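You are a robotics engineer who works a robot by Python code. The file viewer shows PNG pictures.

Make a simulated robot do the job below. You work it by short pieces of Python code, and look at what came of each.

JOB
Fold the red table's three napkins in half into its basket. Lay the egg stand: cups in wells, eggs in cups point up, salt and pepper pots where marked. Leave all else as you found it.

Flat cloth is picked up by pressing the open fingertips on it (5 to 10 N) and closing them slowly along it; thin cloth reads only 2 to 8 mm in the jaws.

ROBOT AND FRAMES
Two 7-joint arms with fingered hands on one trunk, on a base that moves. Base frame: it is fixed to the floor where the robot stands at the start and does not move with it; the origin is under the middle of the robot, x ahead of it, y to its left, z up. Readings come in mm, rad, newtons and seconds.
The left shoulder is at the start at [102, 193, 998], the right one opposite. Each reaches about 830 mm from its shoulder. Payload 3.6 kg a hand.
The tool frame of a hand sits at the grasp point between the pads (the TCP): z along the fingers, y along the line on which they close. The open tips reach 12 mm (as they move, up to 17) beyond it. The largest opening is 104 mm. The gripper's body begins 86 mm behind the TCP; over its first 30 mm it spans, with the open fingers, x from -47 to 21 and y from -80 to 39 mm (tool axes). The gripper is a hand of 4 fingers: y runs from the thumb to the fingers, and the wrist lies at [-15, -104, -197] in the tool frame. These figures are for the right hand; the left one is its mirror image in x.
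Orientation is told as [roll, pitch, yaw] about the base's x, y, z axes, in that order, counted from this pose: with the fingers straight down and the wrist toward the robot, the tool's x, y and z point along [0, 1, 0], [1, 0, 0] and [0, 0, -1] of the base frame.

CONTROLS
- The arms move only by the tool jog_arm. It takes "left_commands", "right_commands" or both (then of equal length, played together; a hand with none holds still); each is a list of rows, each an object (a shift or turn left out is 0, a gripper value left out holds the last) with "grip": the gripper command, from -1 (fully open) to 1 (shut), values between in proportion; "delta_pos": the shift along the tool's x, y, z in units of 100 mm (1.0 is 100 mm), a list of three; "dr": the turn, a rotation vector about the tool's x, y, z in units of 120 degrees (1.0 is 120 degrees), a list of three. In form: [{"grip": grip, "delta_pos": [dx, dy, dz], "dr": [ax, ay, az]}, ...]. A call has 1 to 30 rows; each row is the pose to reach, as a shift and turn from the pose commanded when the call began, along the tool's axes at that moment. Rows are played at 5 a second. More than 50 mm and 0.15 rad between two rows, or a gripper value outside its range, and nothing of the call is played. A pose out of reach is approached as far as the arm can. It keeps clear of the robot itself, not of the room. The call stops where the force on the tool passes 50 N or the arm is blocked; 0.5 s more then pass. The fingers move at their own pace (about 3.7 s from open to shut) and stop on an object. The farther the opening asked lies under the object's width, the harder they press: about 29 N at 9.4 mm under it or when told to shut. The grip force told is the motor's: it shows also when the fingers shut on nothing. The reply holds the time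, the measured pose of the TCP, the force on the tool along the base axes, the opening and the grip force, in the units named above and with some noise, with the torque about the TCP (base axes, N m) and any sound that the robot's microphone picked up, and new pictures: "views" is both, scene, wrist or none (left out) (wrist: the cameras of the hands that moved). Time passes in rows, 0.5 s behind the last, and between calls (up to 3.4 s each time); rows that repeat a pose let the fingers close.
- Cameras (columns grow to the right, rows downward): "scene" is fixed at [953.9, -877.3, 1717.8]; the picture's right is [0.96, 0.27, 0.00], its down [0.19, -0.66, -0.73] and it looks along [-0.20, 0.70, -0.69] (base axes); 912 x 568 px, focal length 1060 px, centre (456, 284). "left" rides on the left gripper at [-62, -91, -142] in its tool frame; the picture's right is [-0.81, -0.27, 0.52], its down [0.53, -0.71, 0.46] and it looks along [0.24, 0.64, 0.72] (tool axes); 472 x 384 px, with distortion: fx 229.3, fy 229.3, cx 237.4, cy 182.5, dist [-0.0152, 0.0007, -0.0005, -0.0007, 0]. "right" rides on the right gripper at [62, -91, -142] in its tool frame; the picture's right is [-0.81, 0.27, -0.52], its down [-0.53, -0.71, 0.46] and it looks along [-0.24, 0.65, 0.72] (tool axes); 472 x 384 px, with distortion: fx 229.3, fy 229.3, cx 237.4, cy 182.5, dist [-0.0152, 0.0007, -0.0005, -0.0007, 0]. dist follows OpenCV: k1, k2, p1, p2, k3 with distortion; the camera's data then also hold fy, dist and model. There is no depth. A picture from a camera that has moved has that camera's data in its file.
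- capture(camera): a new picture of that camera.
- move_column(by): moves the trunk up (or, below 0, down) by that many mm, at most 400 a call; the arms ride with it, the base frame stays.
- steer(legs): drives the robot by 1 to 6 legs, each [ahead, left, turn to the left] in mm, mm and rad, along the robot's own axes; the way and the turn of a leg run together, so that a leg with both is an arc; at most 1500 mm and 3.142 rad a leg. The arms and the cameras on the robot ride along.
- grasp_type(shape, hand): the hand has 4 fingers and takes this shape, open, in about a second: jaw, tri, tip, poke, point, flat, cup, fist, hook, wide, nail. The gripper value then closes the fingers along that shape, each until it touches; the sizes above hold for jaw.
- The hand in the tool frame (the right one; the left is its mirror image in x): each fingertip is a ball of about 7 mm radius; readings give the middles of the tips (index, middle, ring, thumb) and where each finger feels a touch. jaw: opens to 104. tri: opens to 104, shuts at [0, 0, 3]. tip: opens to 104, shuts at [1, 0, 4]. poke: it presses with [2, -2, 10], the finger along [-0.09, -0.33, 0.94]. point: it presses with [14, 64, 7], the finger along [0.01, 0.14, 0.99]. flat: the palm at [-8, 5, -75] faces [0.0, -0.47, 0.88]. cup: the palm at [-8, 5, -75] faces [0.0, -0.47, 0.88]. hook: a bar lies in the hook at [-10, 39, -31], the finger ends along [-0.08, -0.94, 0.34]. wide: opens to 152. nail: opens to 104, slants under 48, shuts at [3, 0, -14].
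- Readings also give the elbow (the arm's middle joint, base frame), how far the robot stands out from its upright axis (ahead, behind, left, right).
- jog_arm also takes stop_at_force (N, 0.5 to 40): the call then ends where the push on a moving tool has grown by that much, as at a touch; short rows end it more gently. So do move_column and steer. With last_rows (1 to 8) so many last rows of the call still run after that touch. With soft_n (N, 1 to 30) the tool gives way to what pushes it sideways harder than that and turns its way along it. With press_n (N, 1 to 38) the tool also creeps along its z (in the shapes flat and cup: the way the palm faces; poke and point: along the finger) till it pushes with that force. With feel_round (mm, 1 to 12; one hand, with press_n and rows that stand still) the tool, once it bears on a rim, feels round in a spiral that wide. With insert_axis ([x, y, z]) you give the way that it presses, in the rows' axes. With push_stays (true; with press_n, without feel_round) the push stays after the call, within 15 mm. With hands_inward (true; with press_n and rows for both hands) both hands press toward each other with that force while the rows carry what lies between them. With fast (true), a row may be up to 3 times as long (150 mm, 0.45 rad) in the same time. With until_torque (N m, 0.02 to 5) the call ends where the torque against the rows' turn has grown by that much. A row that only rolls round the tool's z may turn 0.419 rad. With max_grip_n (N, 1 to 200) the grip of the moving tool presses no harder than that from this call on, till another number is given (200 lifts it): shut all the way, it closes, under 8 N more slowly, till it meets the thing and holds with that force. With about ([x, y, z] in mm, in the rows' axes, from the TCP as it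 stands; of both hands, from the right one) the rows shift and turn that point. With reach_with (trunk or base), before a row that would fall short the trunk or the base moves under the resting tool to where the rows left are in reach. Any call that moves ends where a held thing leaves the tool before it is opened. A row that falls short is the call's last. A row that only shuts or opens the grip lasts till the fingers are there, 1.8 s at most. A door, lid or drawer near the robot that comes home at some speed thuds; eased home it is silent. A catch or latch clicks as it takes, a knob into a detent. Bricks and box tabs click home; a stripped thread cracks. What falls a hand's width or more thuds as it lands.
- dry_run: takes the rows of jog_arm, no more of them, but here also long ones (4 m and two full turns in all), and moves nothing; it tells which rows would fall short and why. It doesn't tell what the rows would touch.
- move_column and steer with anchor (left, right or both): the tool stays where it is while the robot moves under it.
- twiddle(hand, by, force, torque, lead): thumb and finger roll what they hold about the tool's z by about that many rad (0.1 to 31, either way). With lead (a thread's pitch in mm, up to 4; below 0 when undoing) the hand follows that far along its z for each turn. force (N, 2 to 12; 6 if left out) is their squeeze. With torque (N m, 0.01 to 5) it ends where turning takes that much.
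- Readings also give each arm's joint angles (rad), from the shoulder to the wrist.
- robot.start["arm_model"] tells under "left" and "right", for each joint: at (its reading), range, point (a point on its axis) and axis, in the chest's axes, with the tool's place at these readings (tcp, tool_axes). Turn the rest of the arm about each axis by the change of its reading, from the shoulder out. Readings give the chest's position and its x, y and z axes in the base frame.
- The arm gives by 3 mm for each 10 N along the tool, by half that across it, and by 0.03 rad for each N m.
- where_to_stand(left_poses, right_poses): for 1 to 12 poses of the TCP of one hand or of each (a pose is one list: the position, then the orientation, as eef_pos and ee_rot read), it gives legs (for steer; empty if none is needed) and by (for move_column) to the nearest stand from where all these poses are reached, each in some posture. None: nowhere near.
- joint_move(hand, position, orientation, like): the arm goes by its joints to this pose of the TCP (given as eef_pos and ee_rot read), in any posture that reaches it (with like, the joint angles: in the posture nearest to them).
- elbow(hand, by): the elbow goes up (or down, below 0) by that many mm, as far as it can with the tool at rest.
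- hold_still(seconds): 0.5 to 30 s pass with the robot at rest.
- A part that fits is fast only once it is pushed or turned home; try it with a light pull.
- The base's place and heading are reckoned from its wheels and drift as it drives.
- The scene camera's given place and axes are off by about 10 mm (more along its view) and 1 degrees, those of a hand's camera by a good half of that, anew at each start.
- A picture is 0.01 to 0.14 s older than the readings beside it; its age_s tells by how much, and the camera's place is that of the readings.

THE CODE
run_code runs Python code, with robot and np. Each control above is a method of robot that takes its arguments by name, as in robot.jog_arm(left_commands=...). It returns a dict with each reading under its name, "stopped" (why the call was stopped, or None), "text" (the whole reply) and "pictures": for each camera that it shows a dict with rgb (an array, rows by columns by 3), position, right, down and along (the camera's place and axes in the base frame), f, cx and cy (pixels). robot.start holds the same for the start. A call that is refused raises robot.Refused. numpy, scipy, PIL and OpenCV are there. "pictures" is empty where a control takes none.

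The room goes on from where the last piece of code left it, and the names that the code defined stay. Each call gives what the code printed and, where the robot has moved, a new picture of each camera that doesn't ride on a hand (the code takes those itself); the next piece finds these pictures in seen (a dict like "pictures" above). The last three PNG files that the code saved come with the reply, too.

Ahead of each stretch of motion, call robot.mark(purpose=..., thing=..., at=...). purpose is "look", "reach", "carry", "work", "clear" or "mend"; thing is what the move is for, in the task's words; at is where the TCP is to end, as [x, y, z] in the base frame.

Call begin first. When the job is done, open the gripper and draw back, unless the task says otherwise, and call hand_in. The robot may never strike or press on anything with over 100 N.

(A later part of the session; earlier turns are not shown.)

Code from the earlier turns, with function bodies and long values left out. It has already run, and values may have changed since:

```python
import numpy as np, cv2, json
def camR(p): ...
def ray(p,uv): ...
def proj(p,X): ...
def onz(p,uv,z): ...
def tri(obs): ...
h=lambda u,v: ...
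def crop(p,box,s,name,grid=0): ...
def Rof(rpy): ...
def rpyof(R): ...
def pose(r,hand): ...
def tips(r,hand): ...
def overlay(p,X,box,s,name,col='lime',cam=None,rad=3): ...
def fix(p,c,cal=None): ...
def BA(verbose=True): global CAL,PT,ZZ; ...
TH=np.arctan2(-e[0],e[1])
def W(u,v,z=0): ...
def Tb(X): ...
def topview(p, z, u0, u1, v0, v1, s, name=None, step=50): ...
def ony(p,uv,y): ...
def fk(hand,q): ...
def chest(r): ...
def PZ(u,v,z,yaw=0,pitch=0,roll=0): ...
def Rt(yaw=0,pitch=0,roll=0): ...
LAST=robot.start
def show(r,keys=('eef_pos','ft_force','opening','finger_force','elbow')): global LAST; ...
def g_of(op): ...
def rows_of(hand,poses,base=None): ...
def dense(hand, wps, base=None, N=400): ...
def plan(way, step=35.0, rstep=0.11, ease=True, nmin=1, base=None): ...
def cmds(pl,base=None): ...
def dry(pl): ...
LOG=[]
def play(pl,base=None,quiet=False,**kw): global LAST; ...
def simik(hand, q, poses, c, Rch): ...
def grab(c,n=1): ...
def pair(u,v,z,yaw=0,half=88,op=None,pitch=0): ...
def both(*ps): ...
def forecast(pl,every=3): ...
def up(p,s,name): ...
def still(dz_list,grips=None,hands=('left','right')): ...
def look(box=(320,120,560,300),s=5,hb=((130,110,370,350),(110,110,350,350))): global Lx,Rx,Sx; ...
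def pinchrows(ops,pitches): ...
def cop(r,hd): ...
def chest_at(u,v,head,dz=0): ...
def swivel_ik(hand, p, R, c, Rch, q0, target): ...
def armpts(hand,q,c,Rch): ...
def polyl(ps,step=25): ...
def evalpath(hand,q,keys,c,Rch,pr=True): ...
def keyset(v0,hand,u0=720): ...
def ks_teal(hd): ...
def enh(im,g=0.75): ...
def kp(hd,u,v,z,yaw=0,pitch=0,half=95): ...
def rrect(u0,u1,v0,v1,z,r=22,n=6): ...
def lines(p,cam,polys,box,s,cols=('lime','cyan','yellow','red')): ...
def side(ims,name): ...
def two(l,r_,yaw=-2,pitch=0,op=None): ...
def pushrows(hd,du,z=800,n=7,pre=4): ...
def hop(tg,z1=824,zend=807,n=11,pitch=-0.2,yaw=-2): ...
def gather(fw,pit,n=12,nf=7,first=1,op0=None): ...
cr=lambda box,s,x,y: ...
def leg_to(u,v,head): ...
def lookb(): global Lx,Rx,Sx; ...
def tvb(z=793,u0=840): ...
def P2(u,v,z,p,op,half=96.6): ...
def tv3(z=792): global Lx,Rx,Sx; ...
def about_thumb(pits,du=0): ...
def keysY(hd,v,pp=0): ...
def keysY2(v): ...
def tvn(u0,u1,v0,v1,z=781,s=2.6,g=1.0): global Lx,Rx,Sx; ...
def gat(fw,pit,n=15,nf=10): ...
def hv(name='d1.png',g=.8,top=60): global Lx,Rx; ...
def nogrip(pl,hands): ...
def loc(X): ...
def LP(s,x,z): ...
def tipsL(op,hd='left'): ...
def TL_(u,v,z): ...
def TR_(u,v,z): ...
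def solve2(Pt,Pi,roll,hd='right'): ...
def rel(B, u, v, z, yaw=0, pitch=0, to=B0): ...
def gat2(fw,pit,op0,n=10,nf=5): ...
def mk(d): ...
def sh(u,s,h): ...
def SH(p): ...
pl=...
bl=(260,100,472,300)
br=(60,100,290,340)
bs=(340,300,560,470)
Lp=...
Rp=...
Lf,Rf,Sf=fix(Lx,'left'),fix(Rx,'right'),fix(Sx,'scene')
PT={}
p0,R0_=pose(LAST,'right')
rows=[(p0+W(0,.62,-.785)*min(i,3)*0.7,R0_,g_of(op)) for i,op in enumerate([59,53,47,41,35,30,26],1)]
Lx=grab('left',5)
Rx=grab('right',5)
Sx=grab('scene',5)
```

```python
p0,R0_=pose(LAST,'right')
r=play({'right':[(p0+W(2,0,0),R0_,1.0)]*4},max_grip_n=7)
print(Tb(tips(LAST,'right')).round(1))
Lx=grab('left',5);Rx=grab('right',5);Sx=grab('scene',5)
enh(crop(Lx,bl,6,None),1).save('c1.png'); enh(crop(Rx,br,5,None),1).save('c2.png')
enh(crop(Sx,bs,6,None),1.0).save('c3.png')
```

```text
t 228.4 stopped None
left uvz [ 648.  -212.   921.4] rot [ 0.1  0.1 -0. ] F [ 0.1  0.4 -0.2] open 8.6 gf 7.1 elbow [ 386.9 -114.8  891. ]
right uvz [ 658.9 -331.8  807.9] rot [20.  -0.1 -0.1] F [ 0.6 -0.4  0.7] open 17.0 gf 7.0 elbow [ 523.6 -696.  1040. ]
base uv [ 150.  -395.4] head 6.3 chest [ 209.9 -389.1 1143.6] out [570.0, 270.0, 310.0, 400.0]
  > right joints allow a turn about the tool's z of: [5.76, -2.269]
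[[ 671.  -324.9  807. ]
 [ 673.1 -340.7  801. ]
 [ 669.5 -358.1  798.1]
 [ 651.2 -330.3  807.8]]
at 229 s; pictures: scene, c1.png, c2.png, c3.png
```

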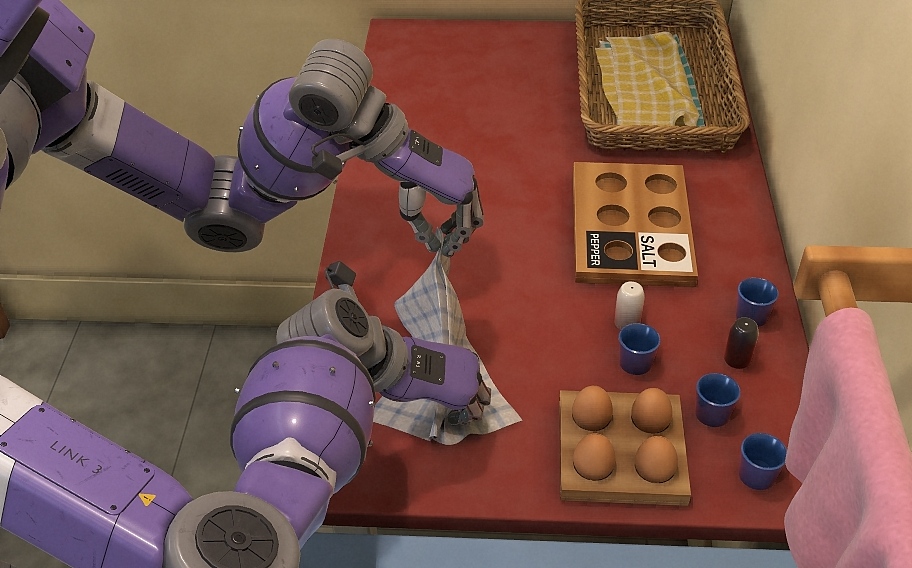

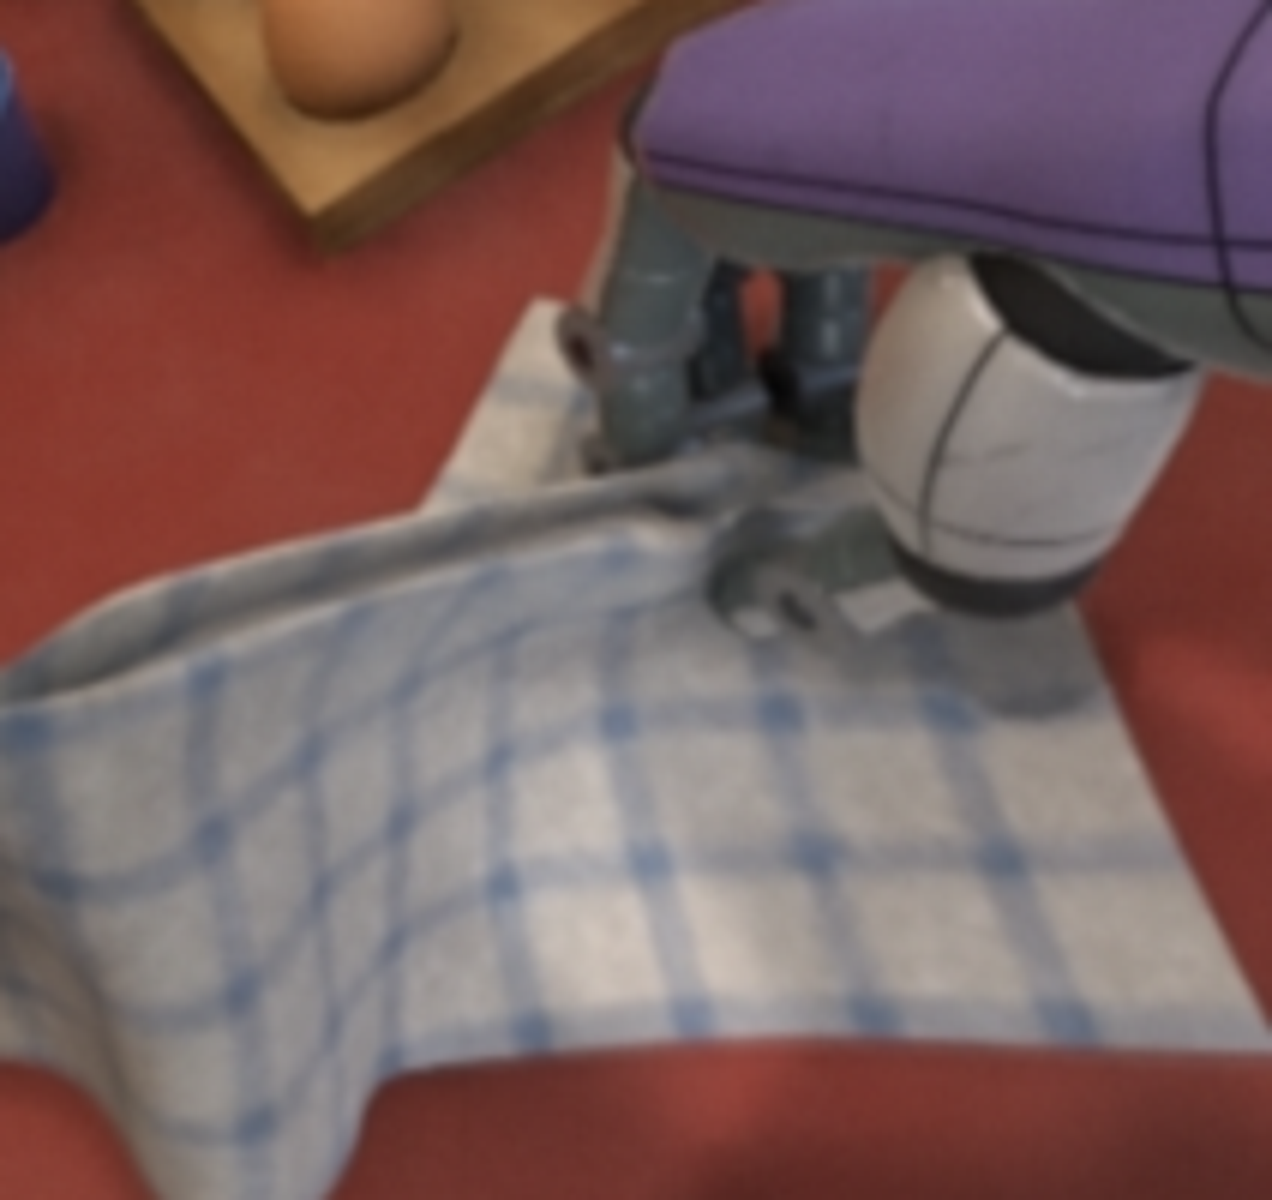

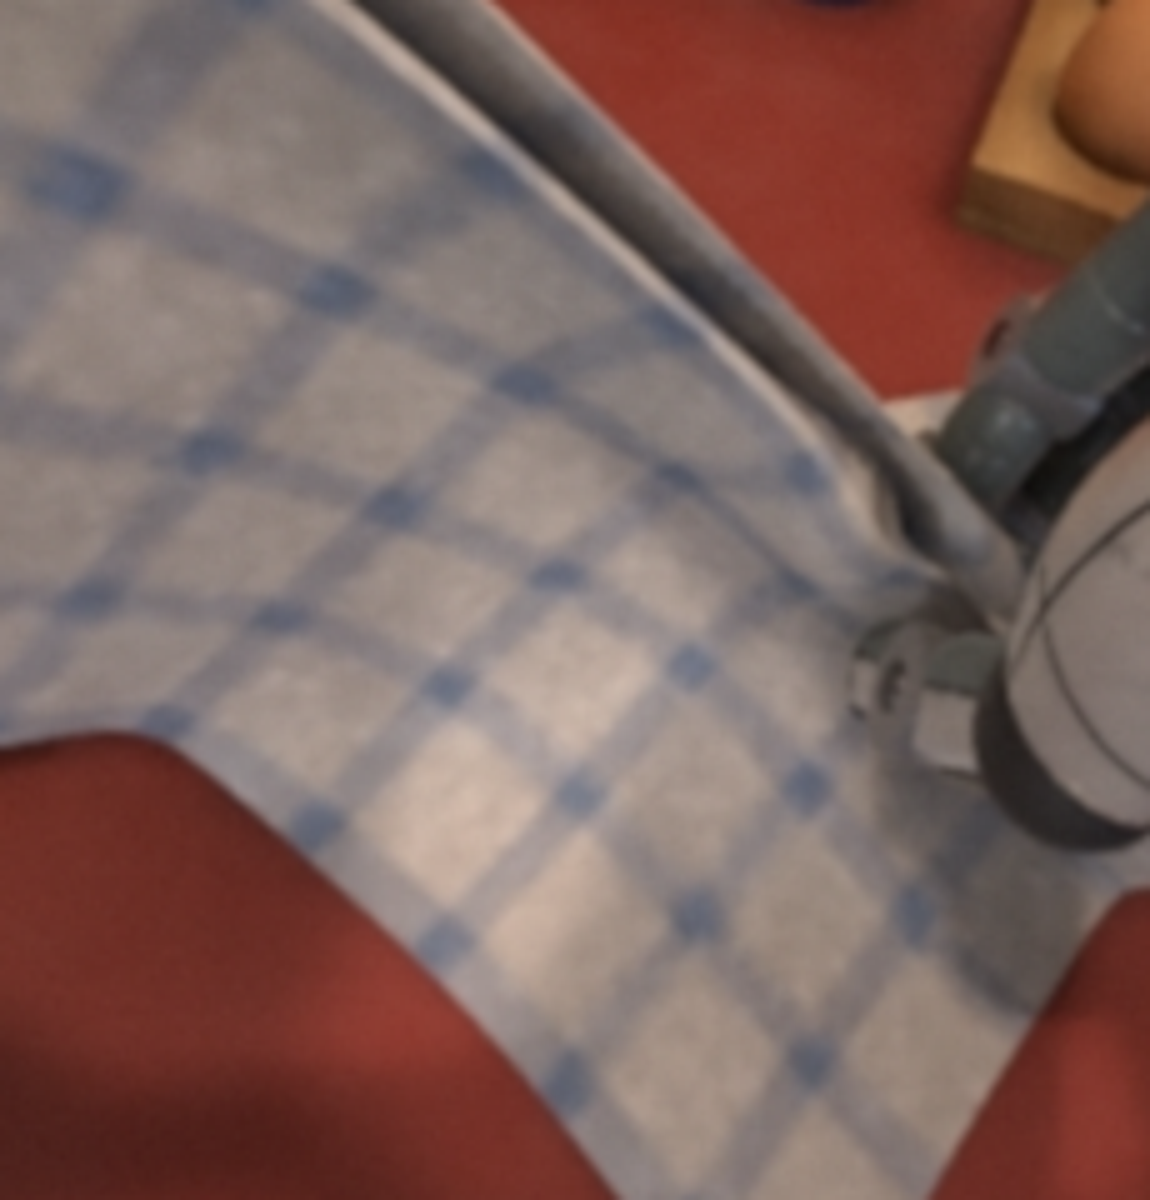

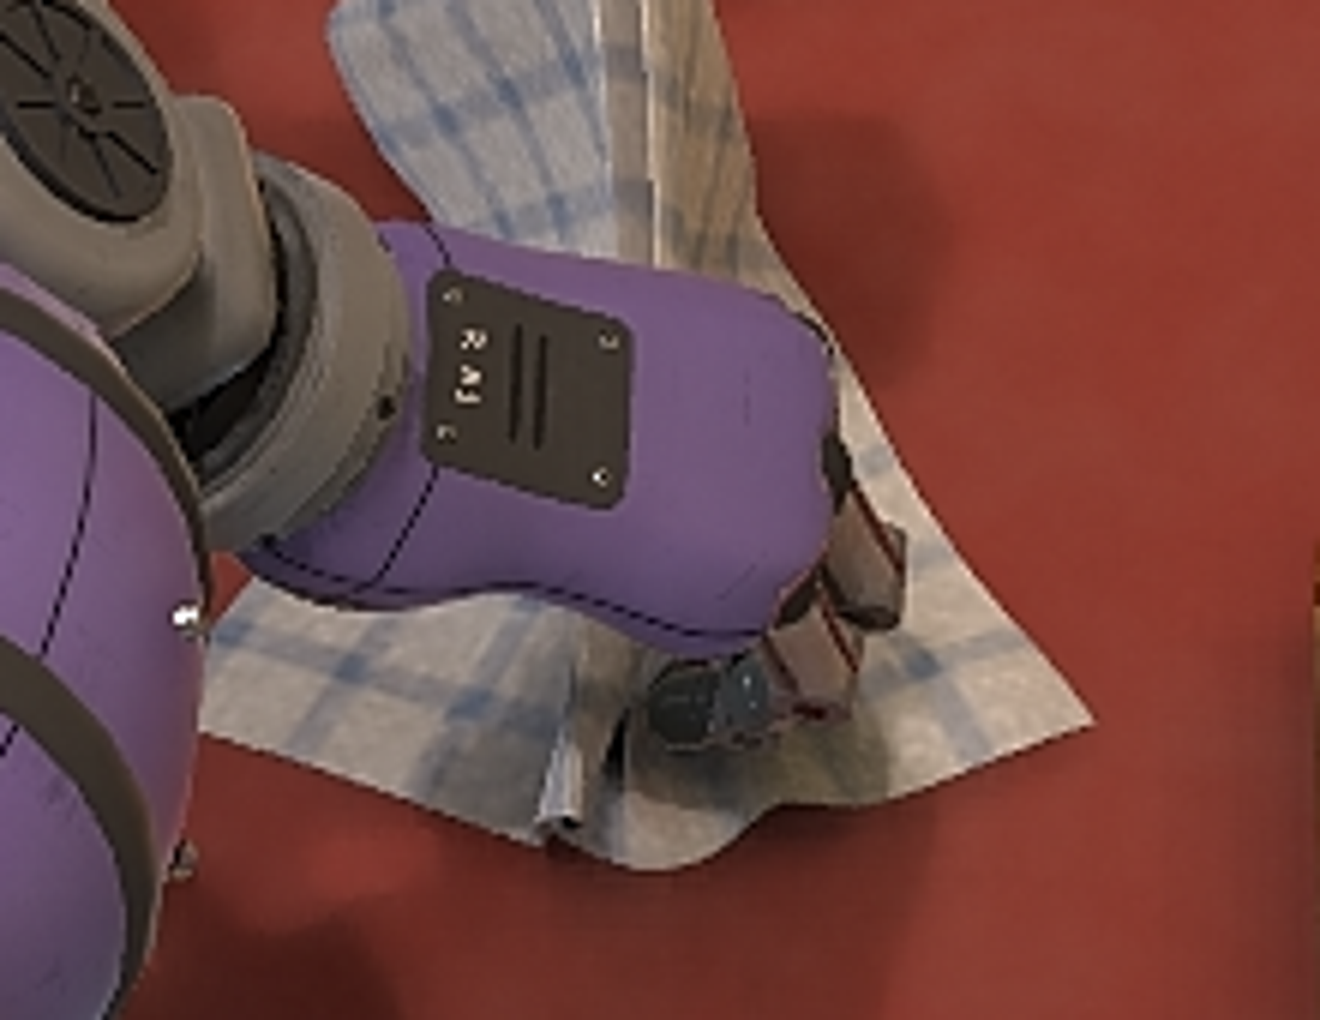

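```python
Bb=np.array([303,48,7.1]); b=LAST['robot x, y, heading']; Bn=np.array([*Tb([b[0],b[1],0])[:2],np.degrees(b[2]-TH)])
def relR(u,v,z,yaw,pitch,roll=0):
    p,_=rel(Bb,u,v,z,yaw,pitch,to=Bn); return p,Rt(yaw+Bn[2]-Bb[2],pitch,roll)
Lpre=relR(775,403,936,0,-11); Rpre=relR(772,240.5,927,17,-11)
print(Tb(Lpre[0]),Tb(Rpre[0]))
way={'left':[(W(645,-195,925),Rt(0,-1),None),(W(638,-148,932),Rt(0,-5),None),(*Lpre,None)],
     'right':[(W(652,-337.5,848),Rt(5,-1,14),None),(W(639,-307,899),Rt(12,-5,6),None),(*Rpre,None)]}
pl=nogrip(plan(way,step=16,rstep=.06),('left','right'))
print([round(np.linalg.norm(a[0]-b[0]),1) for a,b in zip(pl['left'],pl['right'])])
dry(pl); forecast(pl)
c,Rch=chest(LAST); qe={hd:simik(hd,LAST[hd+'_joint angles'],pl[hd],c,Rch)[-1][0] for hd in pl}
cb,Rb=chest_at(303,48,7.1,0)
KL=[(775,403,936,0,-11),(850,403,930,0,-8),(910,403,900,0,-8),(955,403,860,0,-8),(980,403,842,0,-8),(990,403,832,0,-8)]
KR=[(772,240.5,927,17,-11),(845,240.5,922,17,-8),(903,240.5,895,17,-8),(946,240.5,858,17,-8),(970,240.5,841,17,-8),(980,240.5,832,17,-8)]
for hd,K in(('left',KL),('right',KR)): evalpath(hd,qe[hd],[(W(*k[:3]),Rt(*k[3:])) for k in K],cb,Rb)
```

```text
[627.  -47.2 936. ] [ 621.7 -209.6  927. ]
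[np.float64(164.1), np.float64(162.3), np.float64(162.0), np.float64(162.4), np.float64(161.8), np.float64(161.3), np.float64(162.0), np.float64(164.1), np.float64(165.3), np.float64(165.8), np.float64(165.7), np.float64(165.1), np.float64(164.1), np.float64(163.2), np.float64(162.8)]
dry: 15 rows every row is in reach
left fingertips at the last pose, as now bent (base frame): [[631.0, 97.0, 935.0], [628.0, 114.0, 935.0], [619.0, 130.0, 936.0], [614.0, 100.0, 934.0]]
right fingertips at the last pose, as now bent (base frame): [[660.0, -49.0, 926.0], [670.0, -61.0, 926.0], [676.0, -78.0, 929.0], [648.0, -60.0, 926.0]]
left elbow [[386, -114, 890], [376, -100, 889], [357, -80, 885], [333, -58, 883], [313, -41, 883], [307, -36, 883]] err 0.2 q [0.87, 0.47, 0.23, 2.19, 0.62, -1.71, 0.03]
right elbow [[525, -698, 1047], [537, -691, 1082], [551, -657, 1107], [560, -610, 1121], [561, -559, 1126], [560, -543, 1126]] err 0.0 q [2.09, 0.09, -1.66, 1.89, -2.45, 1.56, -1.47]
  left to [850. 403. 930.] elbow [513. 405. 908.] maxv el/fore/wr 410.0 414.0 418.0 minz 882.0 d 399.0 margin 0.29 err 0.1
  left to [910. 403. 900.] elbow [540. 390. 920.] maxv el/fore/wr 405.0 412.0 418.0 minz 908.0 d 456.0 margin 0.36 err 0.2
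  left to [955. 403. 860.] elbow [561. 375. 929.] maxv el/fore/wr 390.0 405.0 418.0 minz 920.0 d 504.0 margin 0.54 err 0.2
  left to [980. 403. 842.] elbow [576. 367. 940.] maxv el/fore/wr 375.0 399.0 418.0 minz 929.0 d 530.0 margin 0.7 err 0.2
  left to [990. 403. 832.] elbow [583. 363. 946.] maxv el/fore/wr 367.0 395.0 418.0 minz 940.0 d 542.0 margin 0.69 err 0.2
  right to [845. 240. 922.] elbow [ 718. -101. 1125.] maxv el/fore/wr -94.0 60.0 188.0 minz 1125.0 d 453.0 margin 0.41 err 0.2
  right to [903. 240. 895.] elbow [ 716.  -92. 1109.] maxv el/fore/wr -92.0 62.0 188.0 minz 1109.0 d 498.0 margin 0.48 err 0.2
  right to [946. 240. 858.] elbow [ 710.  -73. 1088.] maxv el/fore/wr -73.0 70.0 188.0 minz 1088.0 d 536.0 margin 0.42 err 0.2
  right to [970. 240. 841.] elbow [ 705.  -57. 1078.] maxv el/fore/wr -57.0 78.0 188.0 minz 1078.0 d 558.0 margin 0.37 err 0.1
  right to [980. 240. 832.] elbow [ 701.  -48. 1072.] maxv el/fore/wr -48.0 82.0 188.0 minz 1072.0 d 568.0 margin 0.34 err 0.2
at 229 s; pictures: scene
```

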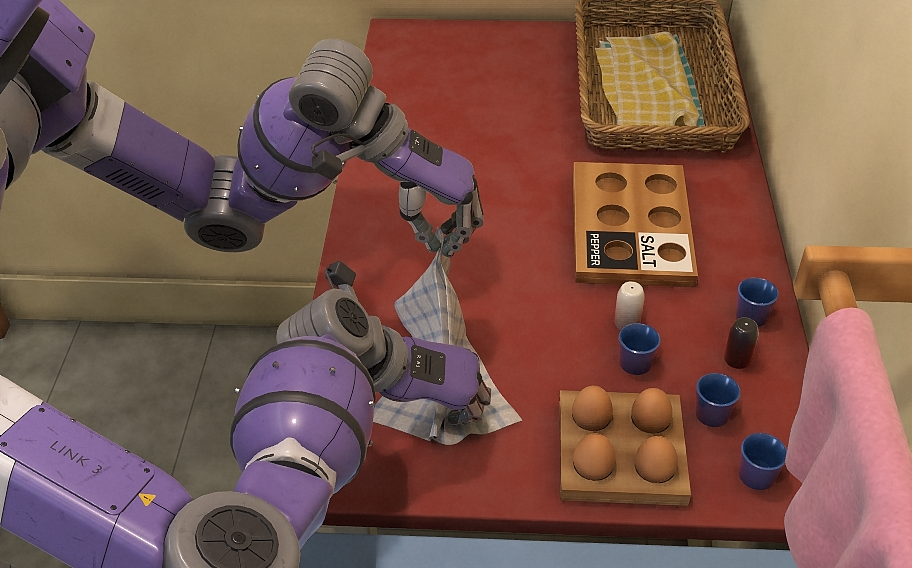

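```python
def limit(pl,D):
    out=[]
    for a,b in zip(pl['left'],pl['right']):
        d=b[0]-a[0]; n=np.linalg.norm(d); out.append((a[0]+d*min(1,D/n),b[1],b[2]))
    return {'left':pl['left'],'right':out}
pl=limit(pl,163)
robot.mark(purpose='carry',thing='white napkin',at=Rpre[0].tolist())
r=play(pl)
hv('d1.png',.9,0)
Sx=grab('scene',3); enh(crop(Sx,(320,80,560,400),3,None),.9).save('s.png')
```

```text
t 232.8 stopped None
left uvz [626.6 -47.1 936. ] rot [ -0.2 -11.   -0.8] F [ 0.1 -0.2 -0.5] open 8.6 gf 7.0 elbow [305.2 -35.4 884. ]
right uvz [ 621.8 -209.3  926.5] rot [  1.4 -10.8  16.3] F [ 0.9 -0.2  0.2] open 8.9 gf 7.9 elbow [ 559.6 -542.1 1130. ]
base uv [ 150.  -395.4] head 6.3 chest [ 209.7 -389.1 1144.5] out [560.0, 270.0, 410.0, 260.0]
  > left joints allow a turn about the tool's z of: [3.491, -0.873]
  > right joints allow a turn about the tool's z of: [1.571, -1.222]
at 233 s; pictures: scene, d1.png, s.png
```

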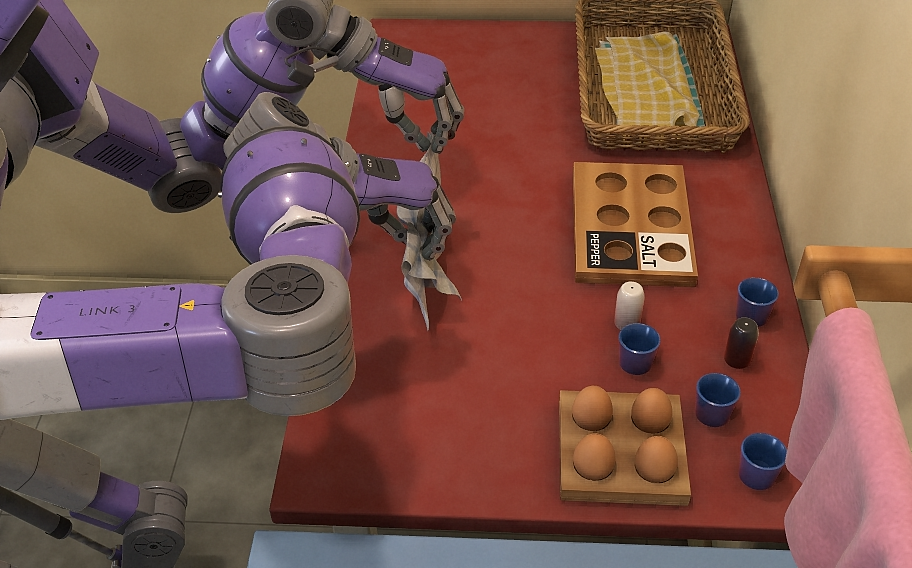

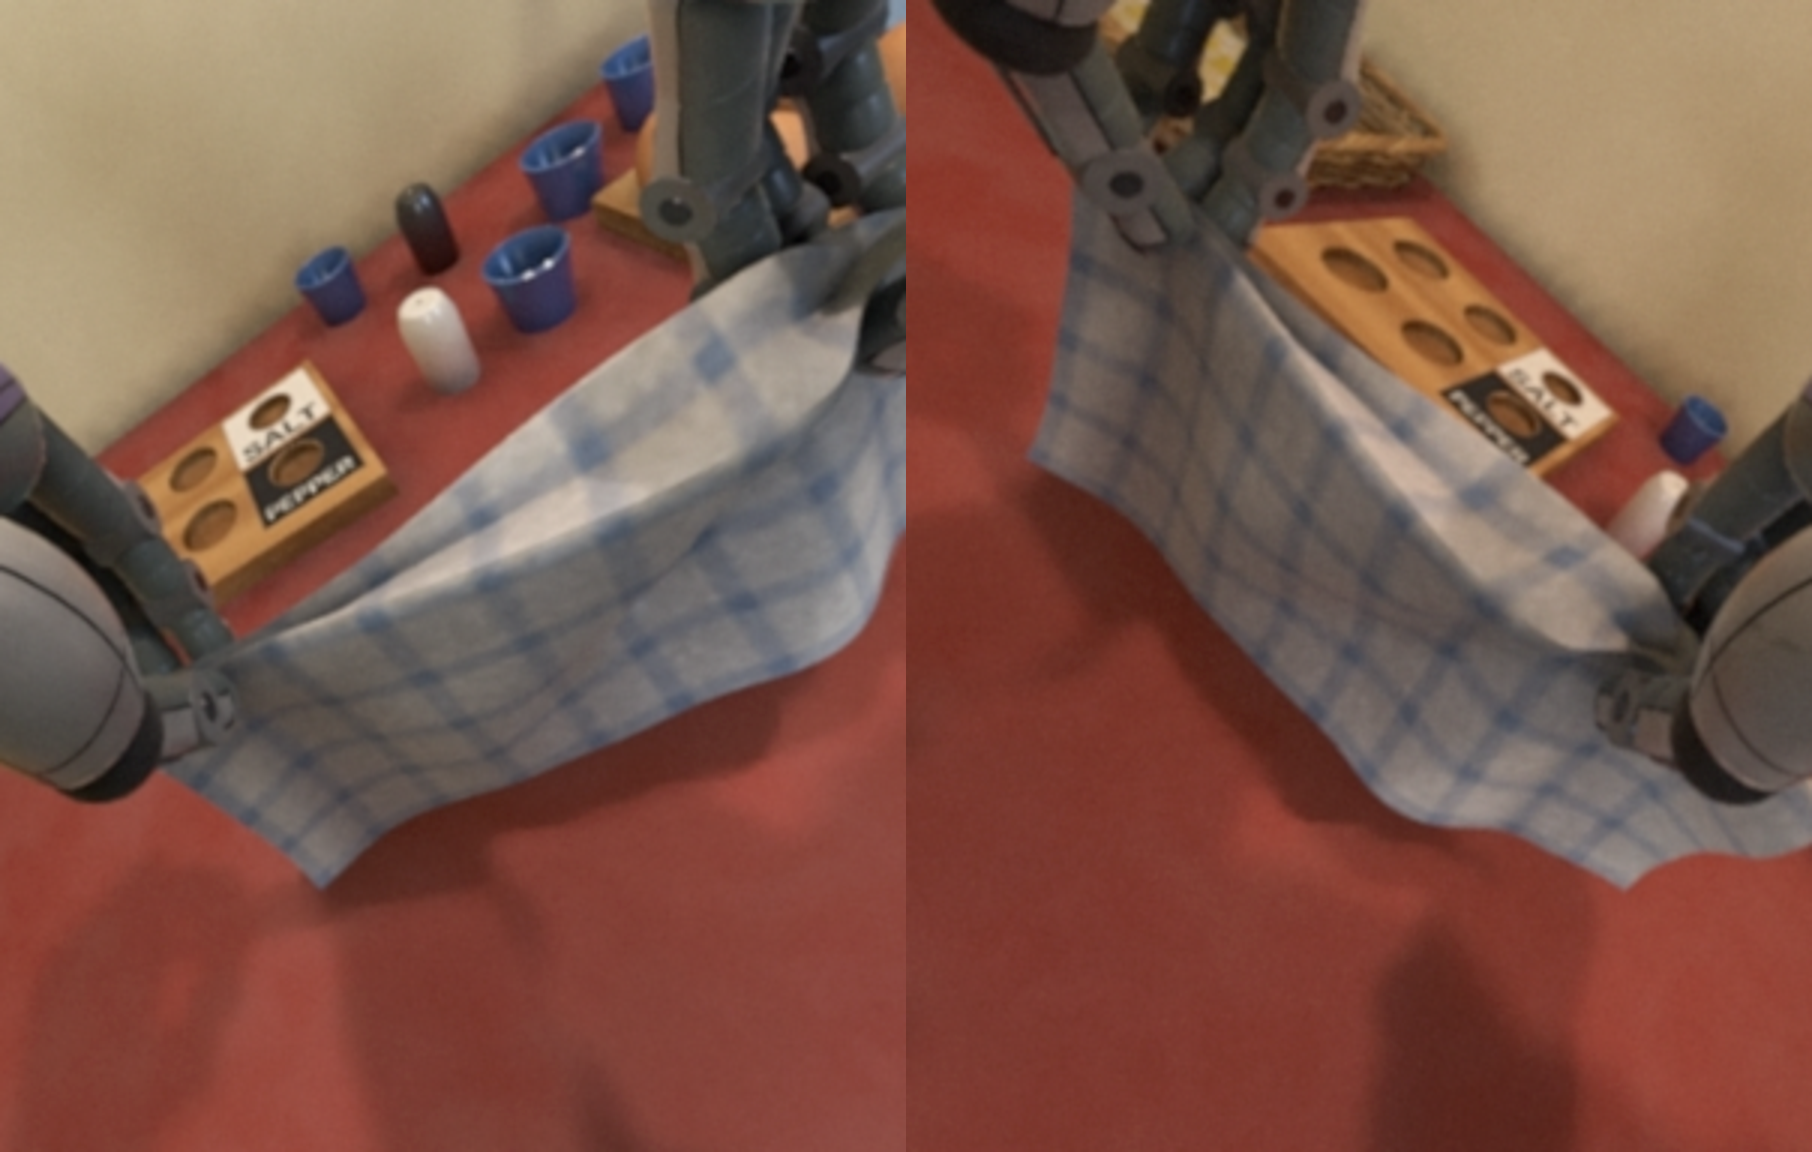

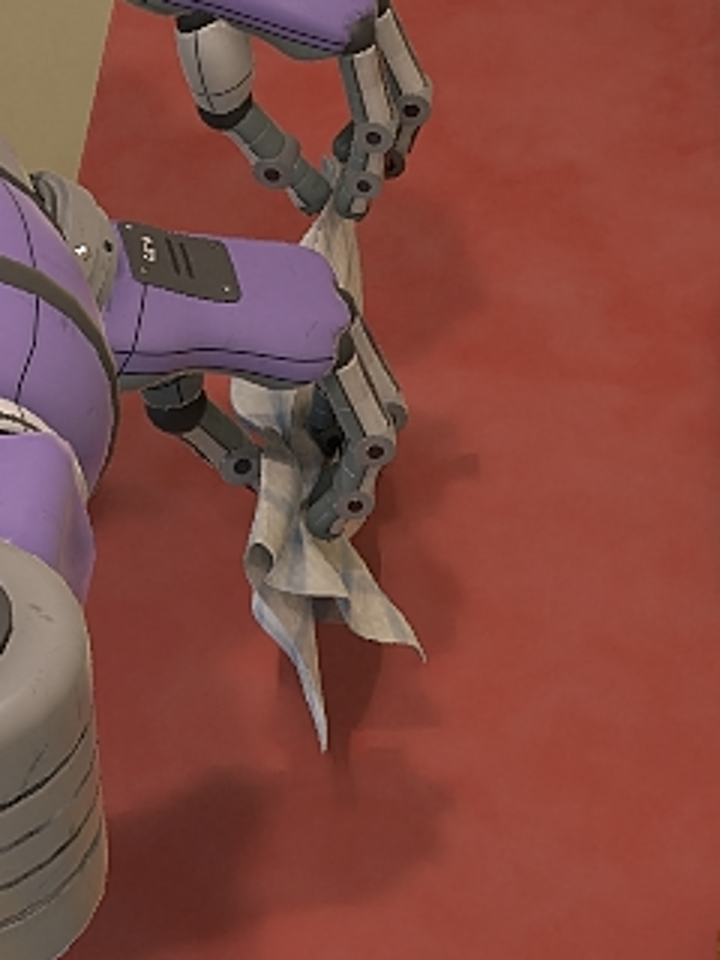

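```python
Lx=grab('left',5);Rx=grab('right',5);Sx=grab('scene',5)
Lf,Rf,Sf=fix(Lx,'left'),fix(Rx,'right'),fix(Sx,'scene')
X,e=tri([(Rf,(239.7,296)),(Sf,(320+325/3,80+750/3))]);print('near right corner',Tb(X),e)
X,e=tri([(Rf,((1030-906)/3,458/3)),(Lf,(170+322/3,888/3))]);print('near left corner',Tb(X),e)
o,d=ray(Sf,(320+425/3,80+660/3))
for v in(-230,-250,-270,-290): 
    t=(v-Tb(o)[1])/Tb(d)[1]; print('far right corner if v',v,Tb(o+t*d))
bl=(200,40,472,310); br=(100,130,380,330); bs=(385,190,485,340)
enh(crop(Lx,bl,5,None),.75).save('c1.png'); enh(crop(Rx,br,5,None),.75).save('c2.png')
enh(crop(Sx,bs,8,None),.8).save('c3.png')
print(Tb(tips(LAST,'right')).round(1))
```

```text
near right corner [ 634.5 -265.3  842. ] [np.float64(1.6624320299221431), np.float64(1.662432029922073)]
near left corner [615.2 -20.1 822.9] [np.float64(0.32142809729072813), np.float64(0.32142809729084454)]
far right corner if v -230 [ 671.7 -230.   856.9]
far right corner if v -250 [ 672.7 -250.   877.2]
far right corner if v -270 [ 673.7 -270.   897.6]
far right corner if v -290 [ 674.7 -290.   918. ]
[[ 629.7 -200.5  925.3]
 [ 636.4 -217.   925. ]
 [ 636.4 -234.1  927.9]
 [ 616.8 -209.2  925.1]]
at 233 s; pictures: c1.png, c2.png, c3.png
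```

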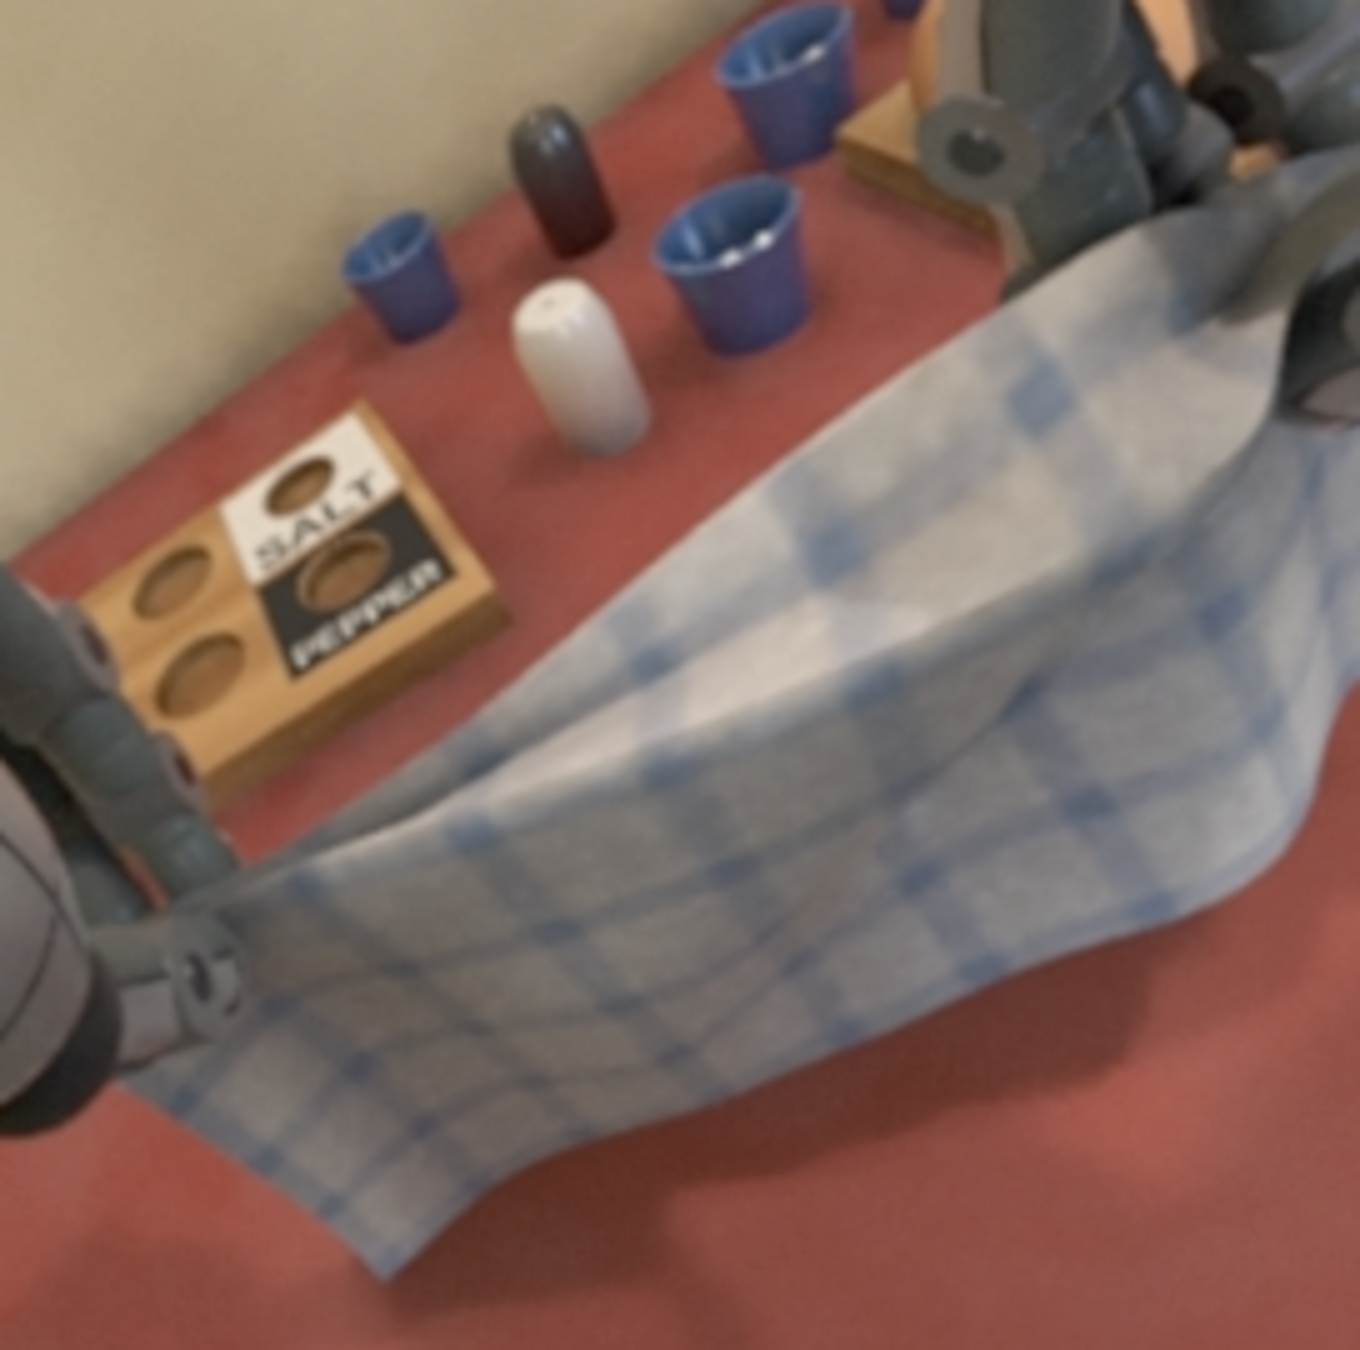

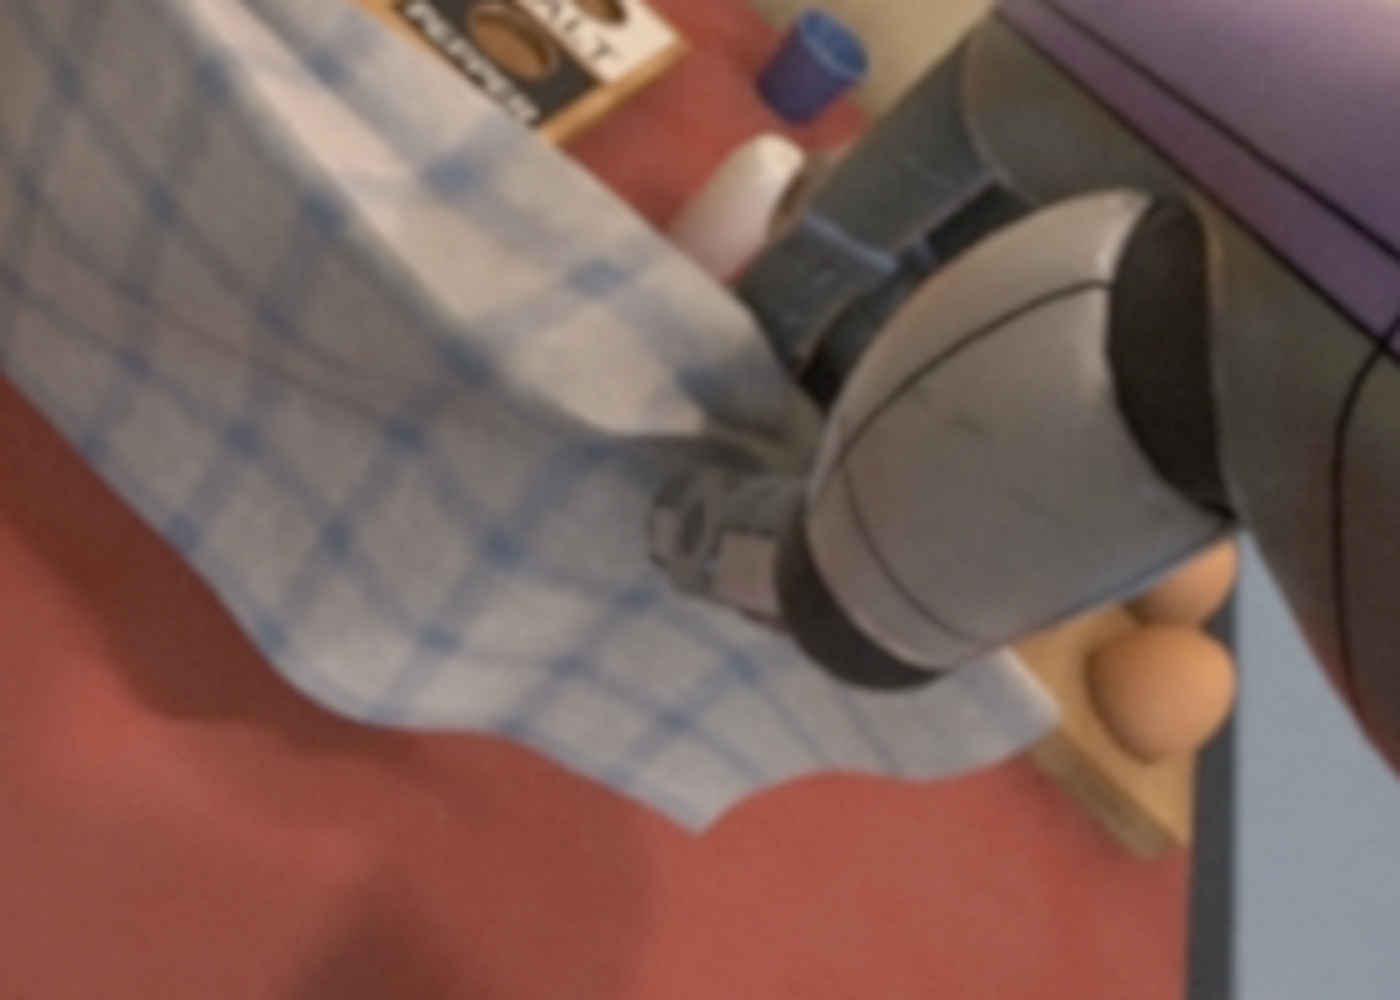

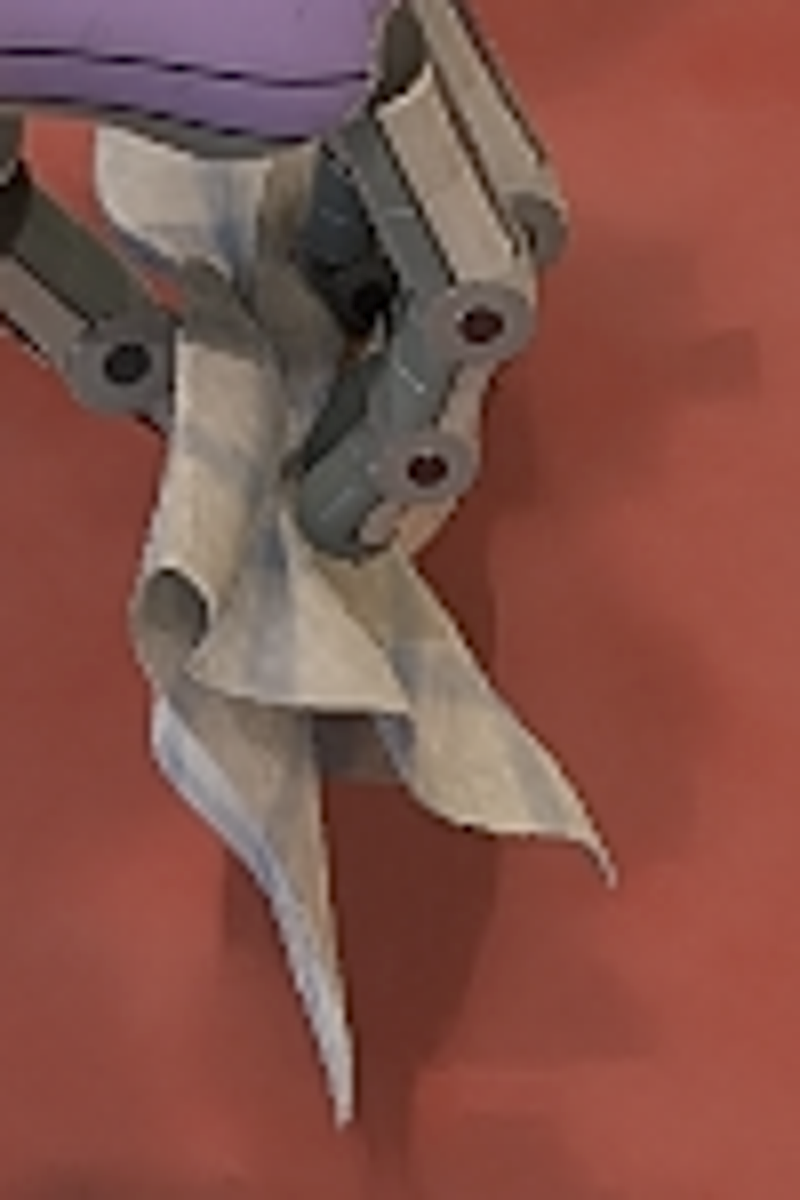

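```python
prev=None
for r_ in LOG:
    b=r_.get('robot x, y, heading')
    if b is None: continue
    cur=np.r_[Tb([b[0],b[1],0])[:2],np.degrees(b[2]-TH)]
    if prev is None or np.linalg.norm(cur-prev)>5: print(r_['time'],cur.round(1),r_['stopped'])
    prev=cur
print(leg_to(303,48,7.1))
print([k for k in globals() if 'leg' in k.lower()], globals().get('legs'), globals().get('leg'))
```

```text
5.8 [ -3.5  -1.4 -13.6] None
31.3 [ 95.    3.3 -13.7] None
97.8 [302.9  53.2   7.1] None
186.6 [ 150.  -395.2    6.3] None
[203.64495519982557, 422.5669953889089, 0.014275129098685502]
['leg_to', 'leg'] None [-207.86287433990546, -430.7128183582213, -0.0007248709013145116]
at 233 s; pictures: none, as the robot has not moved
```

```python
robot.mark(purpose='carry',thing='white napkin',at=W(775,408,936).tolist())
r=robot.steer(legs=[leg_to(302,52,7.1)]); LOG.append(r); show(r)
lookb()
```

```text
t 237.5 stopped None
left uvz [775.2 406.5 936.5] rot [ -0.1 -11.   -0.4] F [0.4 0.3 0. ] open 8.6 gf 6.7 elbow [454.1 416.2 885. ]
right uvz [771.  244.1 926.7] rot [  1.6 -10.8  16.7] F [ 0.8 -0.7  0.3] open 8.9 gf 6.9 elbow [ 711.9  -89.2 1130. ]
base uv [303.7  53.4] head 6.9 chest [ 360.7   60.8 1144.5] out [560.0, 270.0, 410.0, 260.0]
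at 238 s; pictures: scene, c3.png, c1.png, c2.png
```

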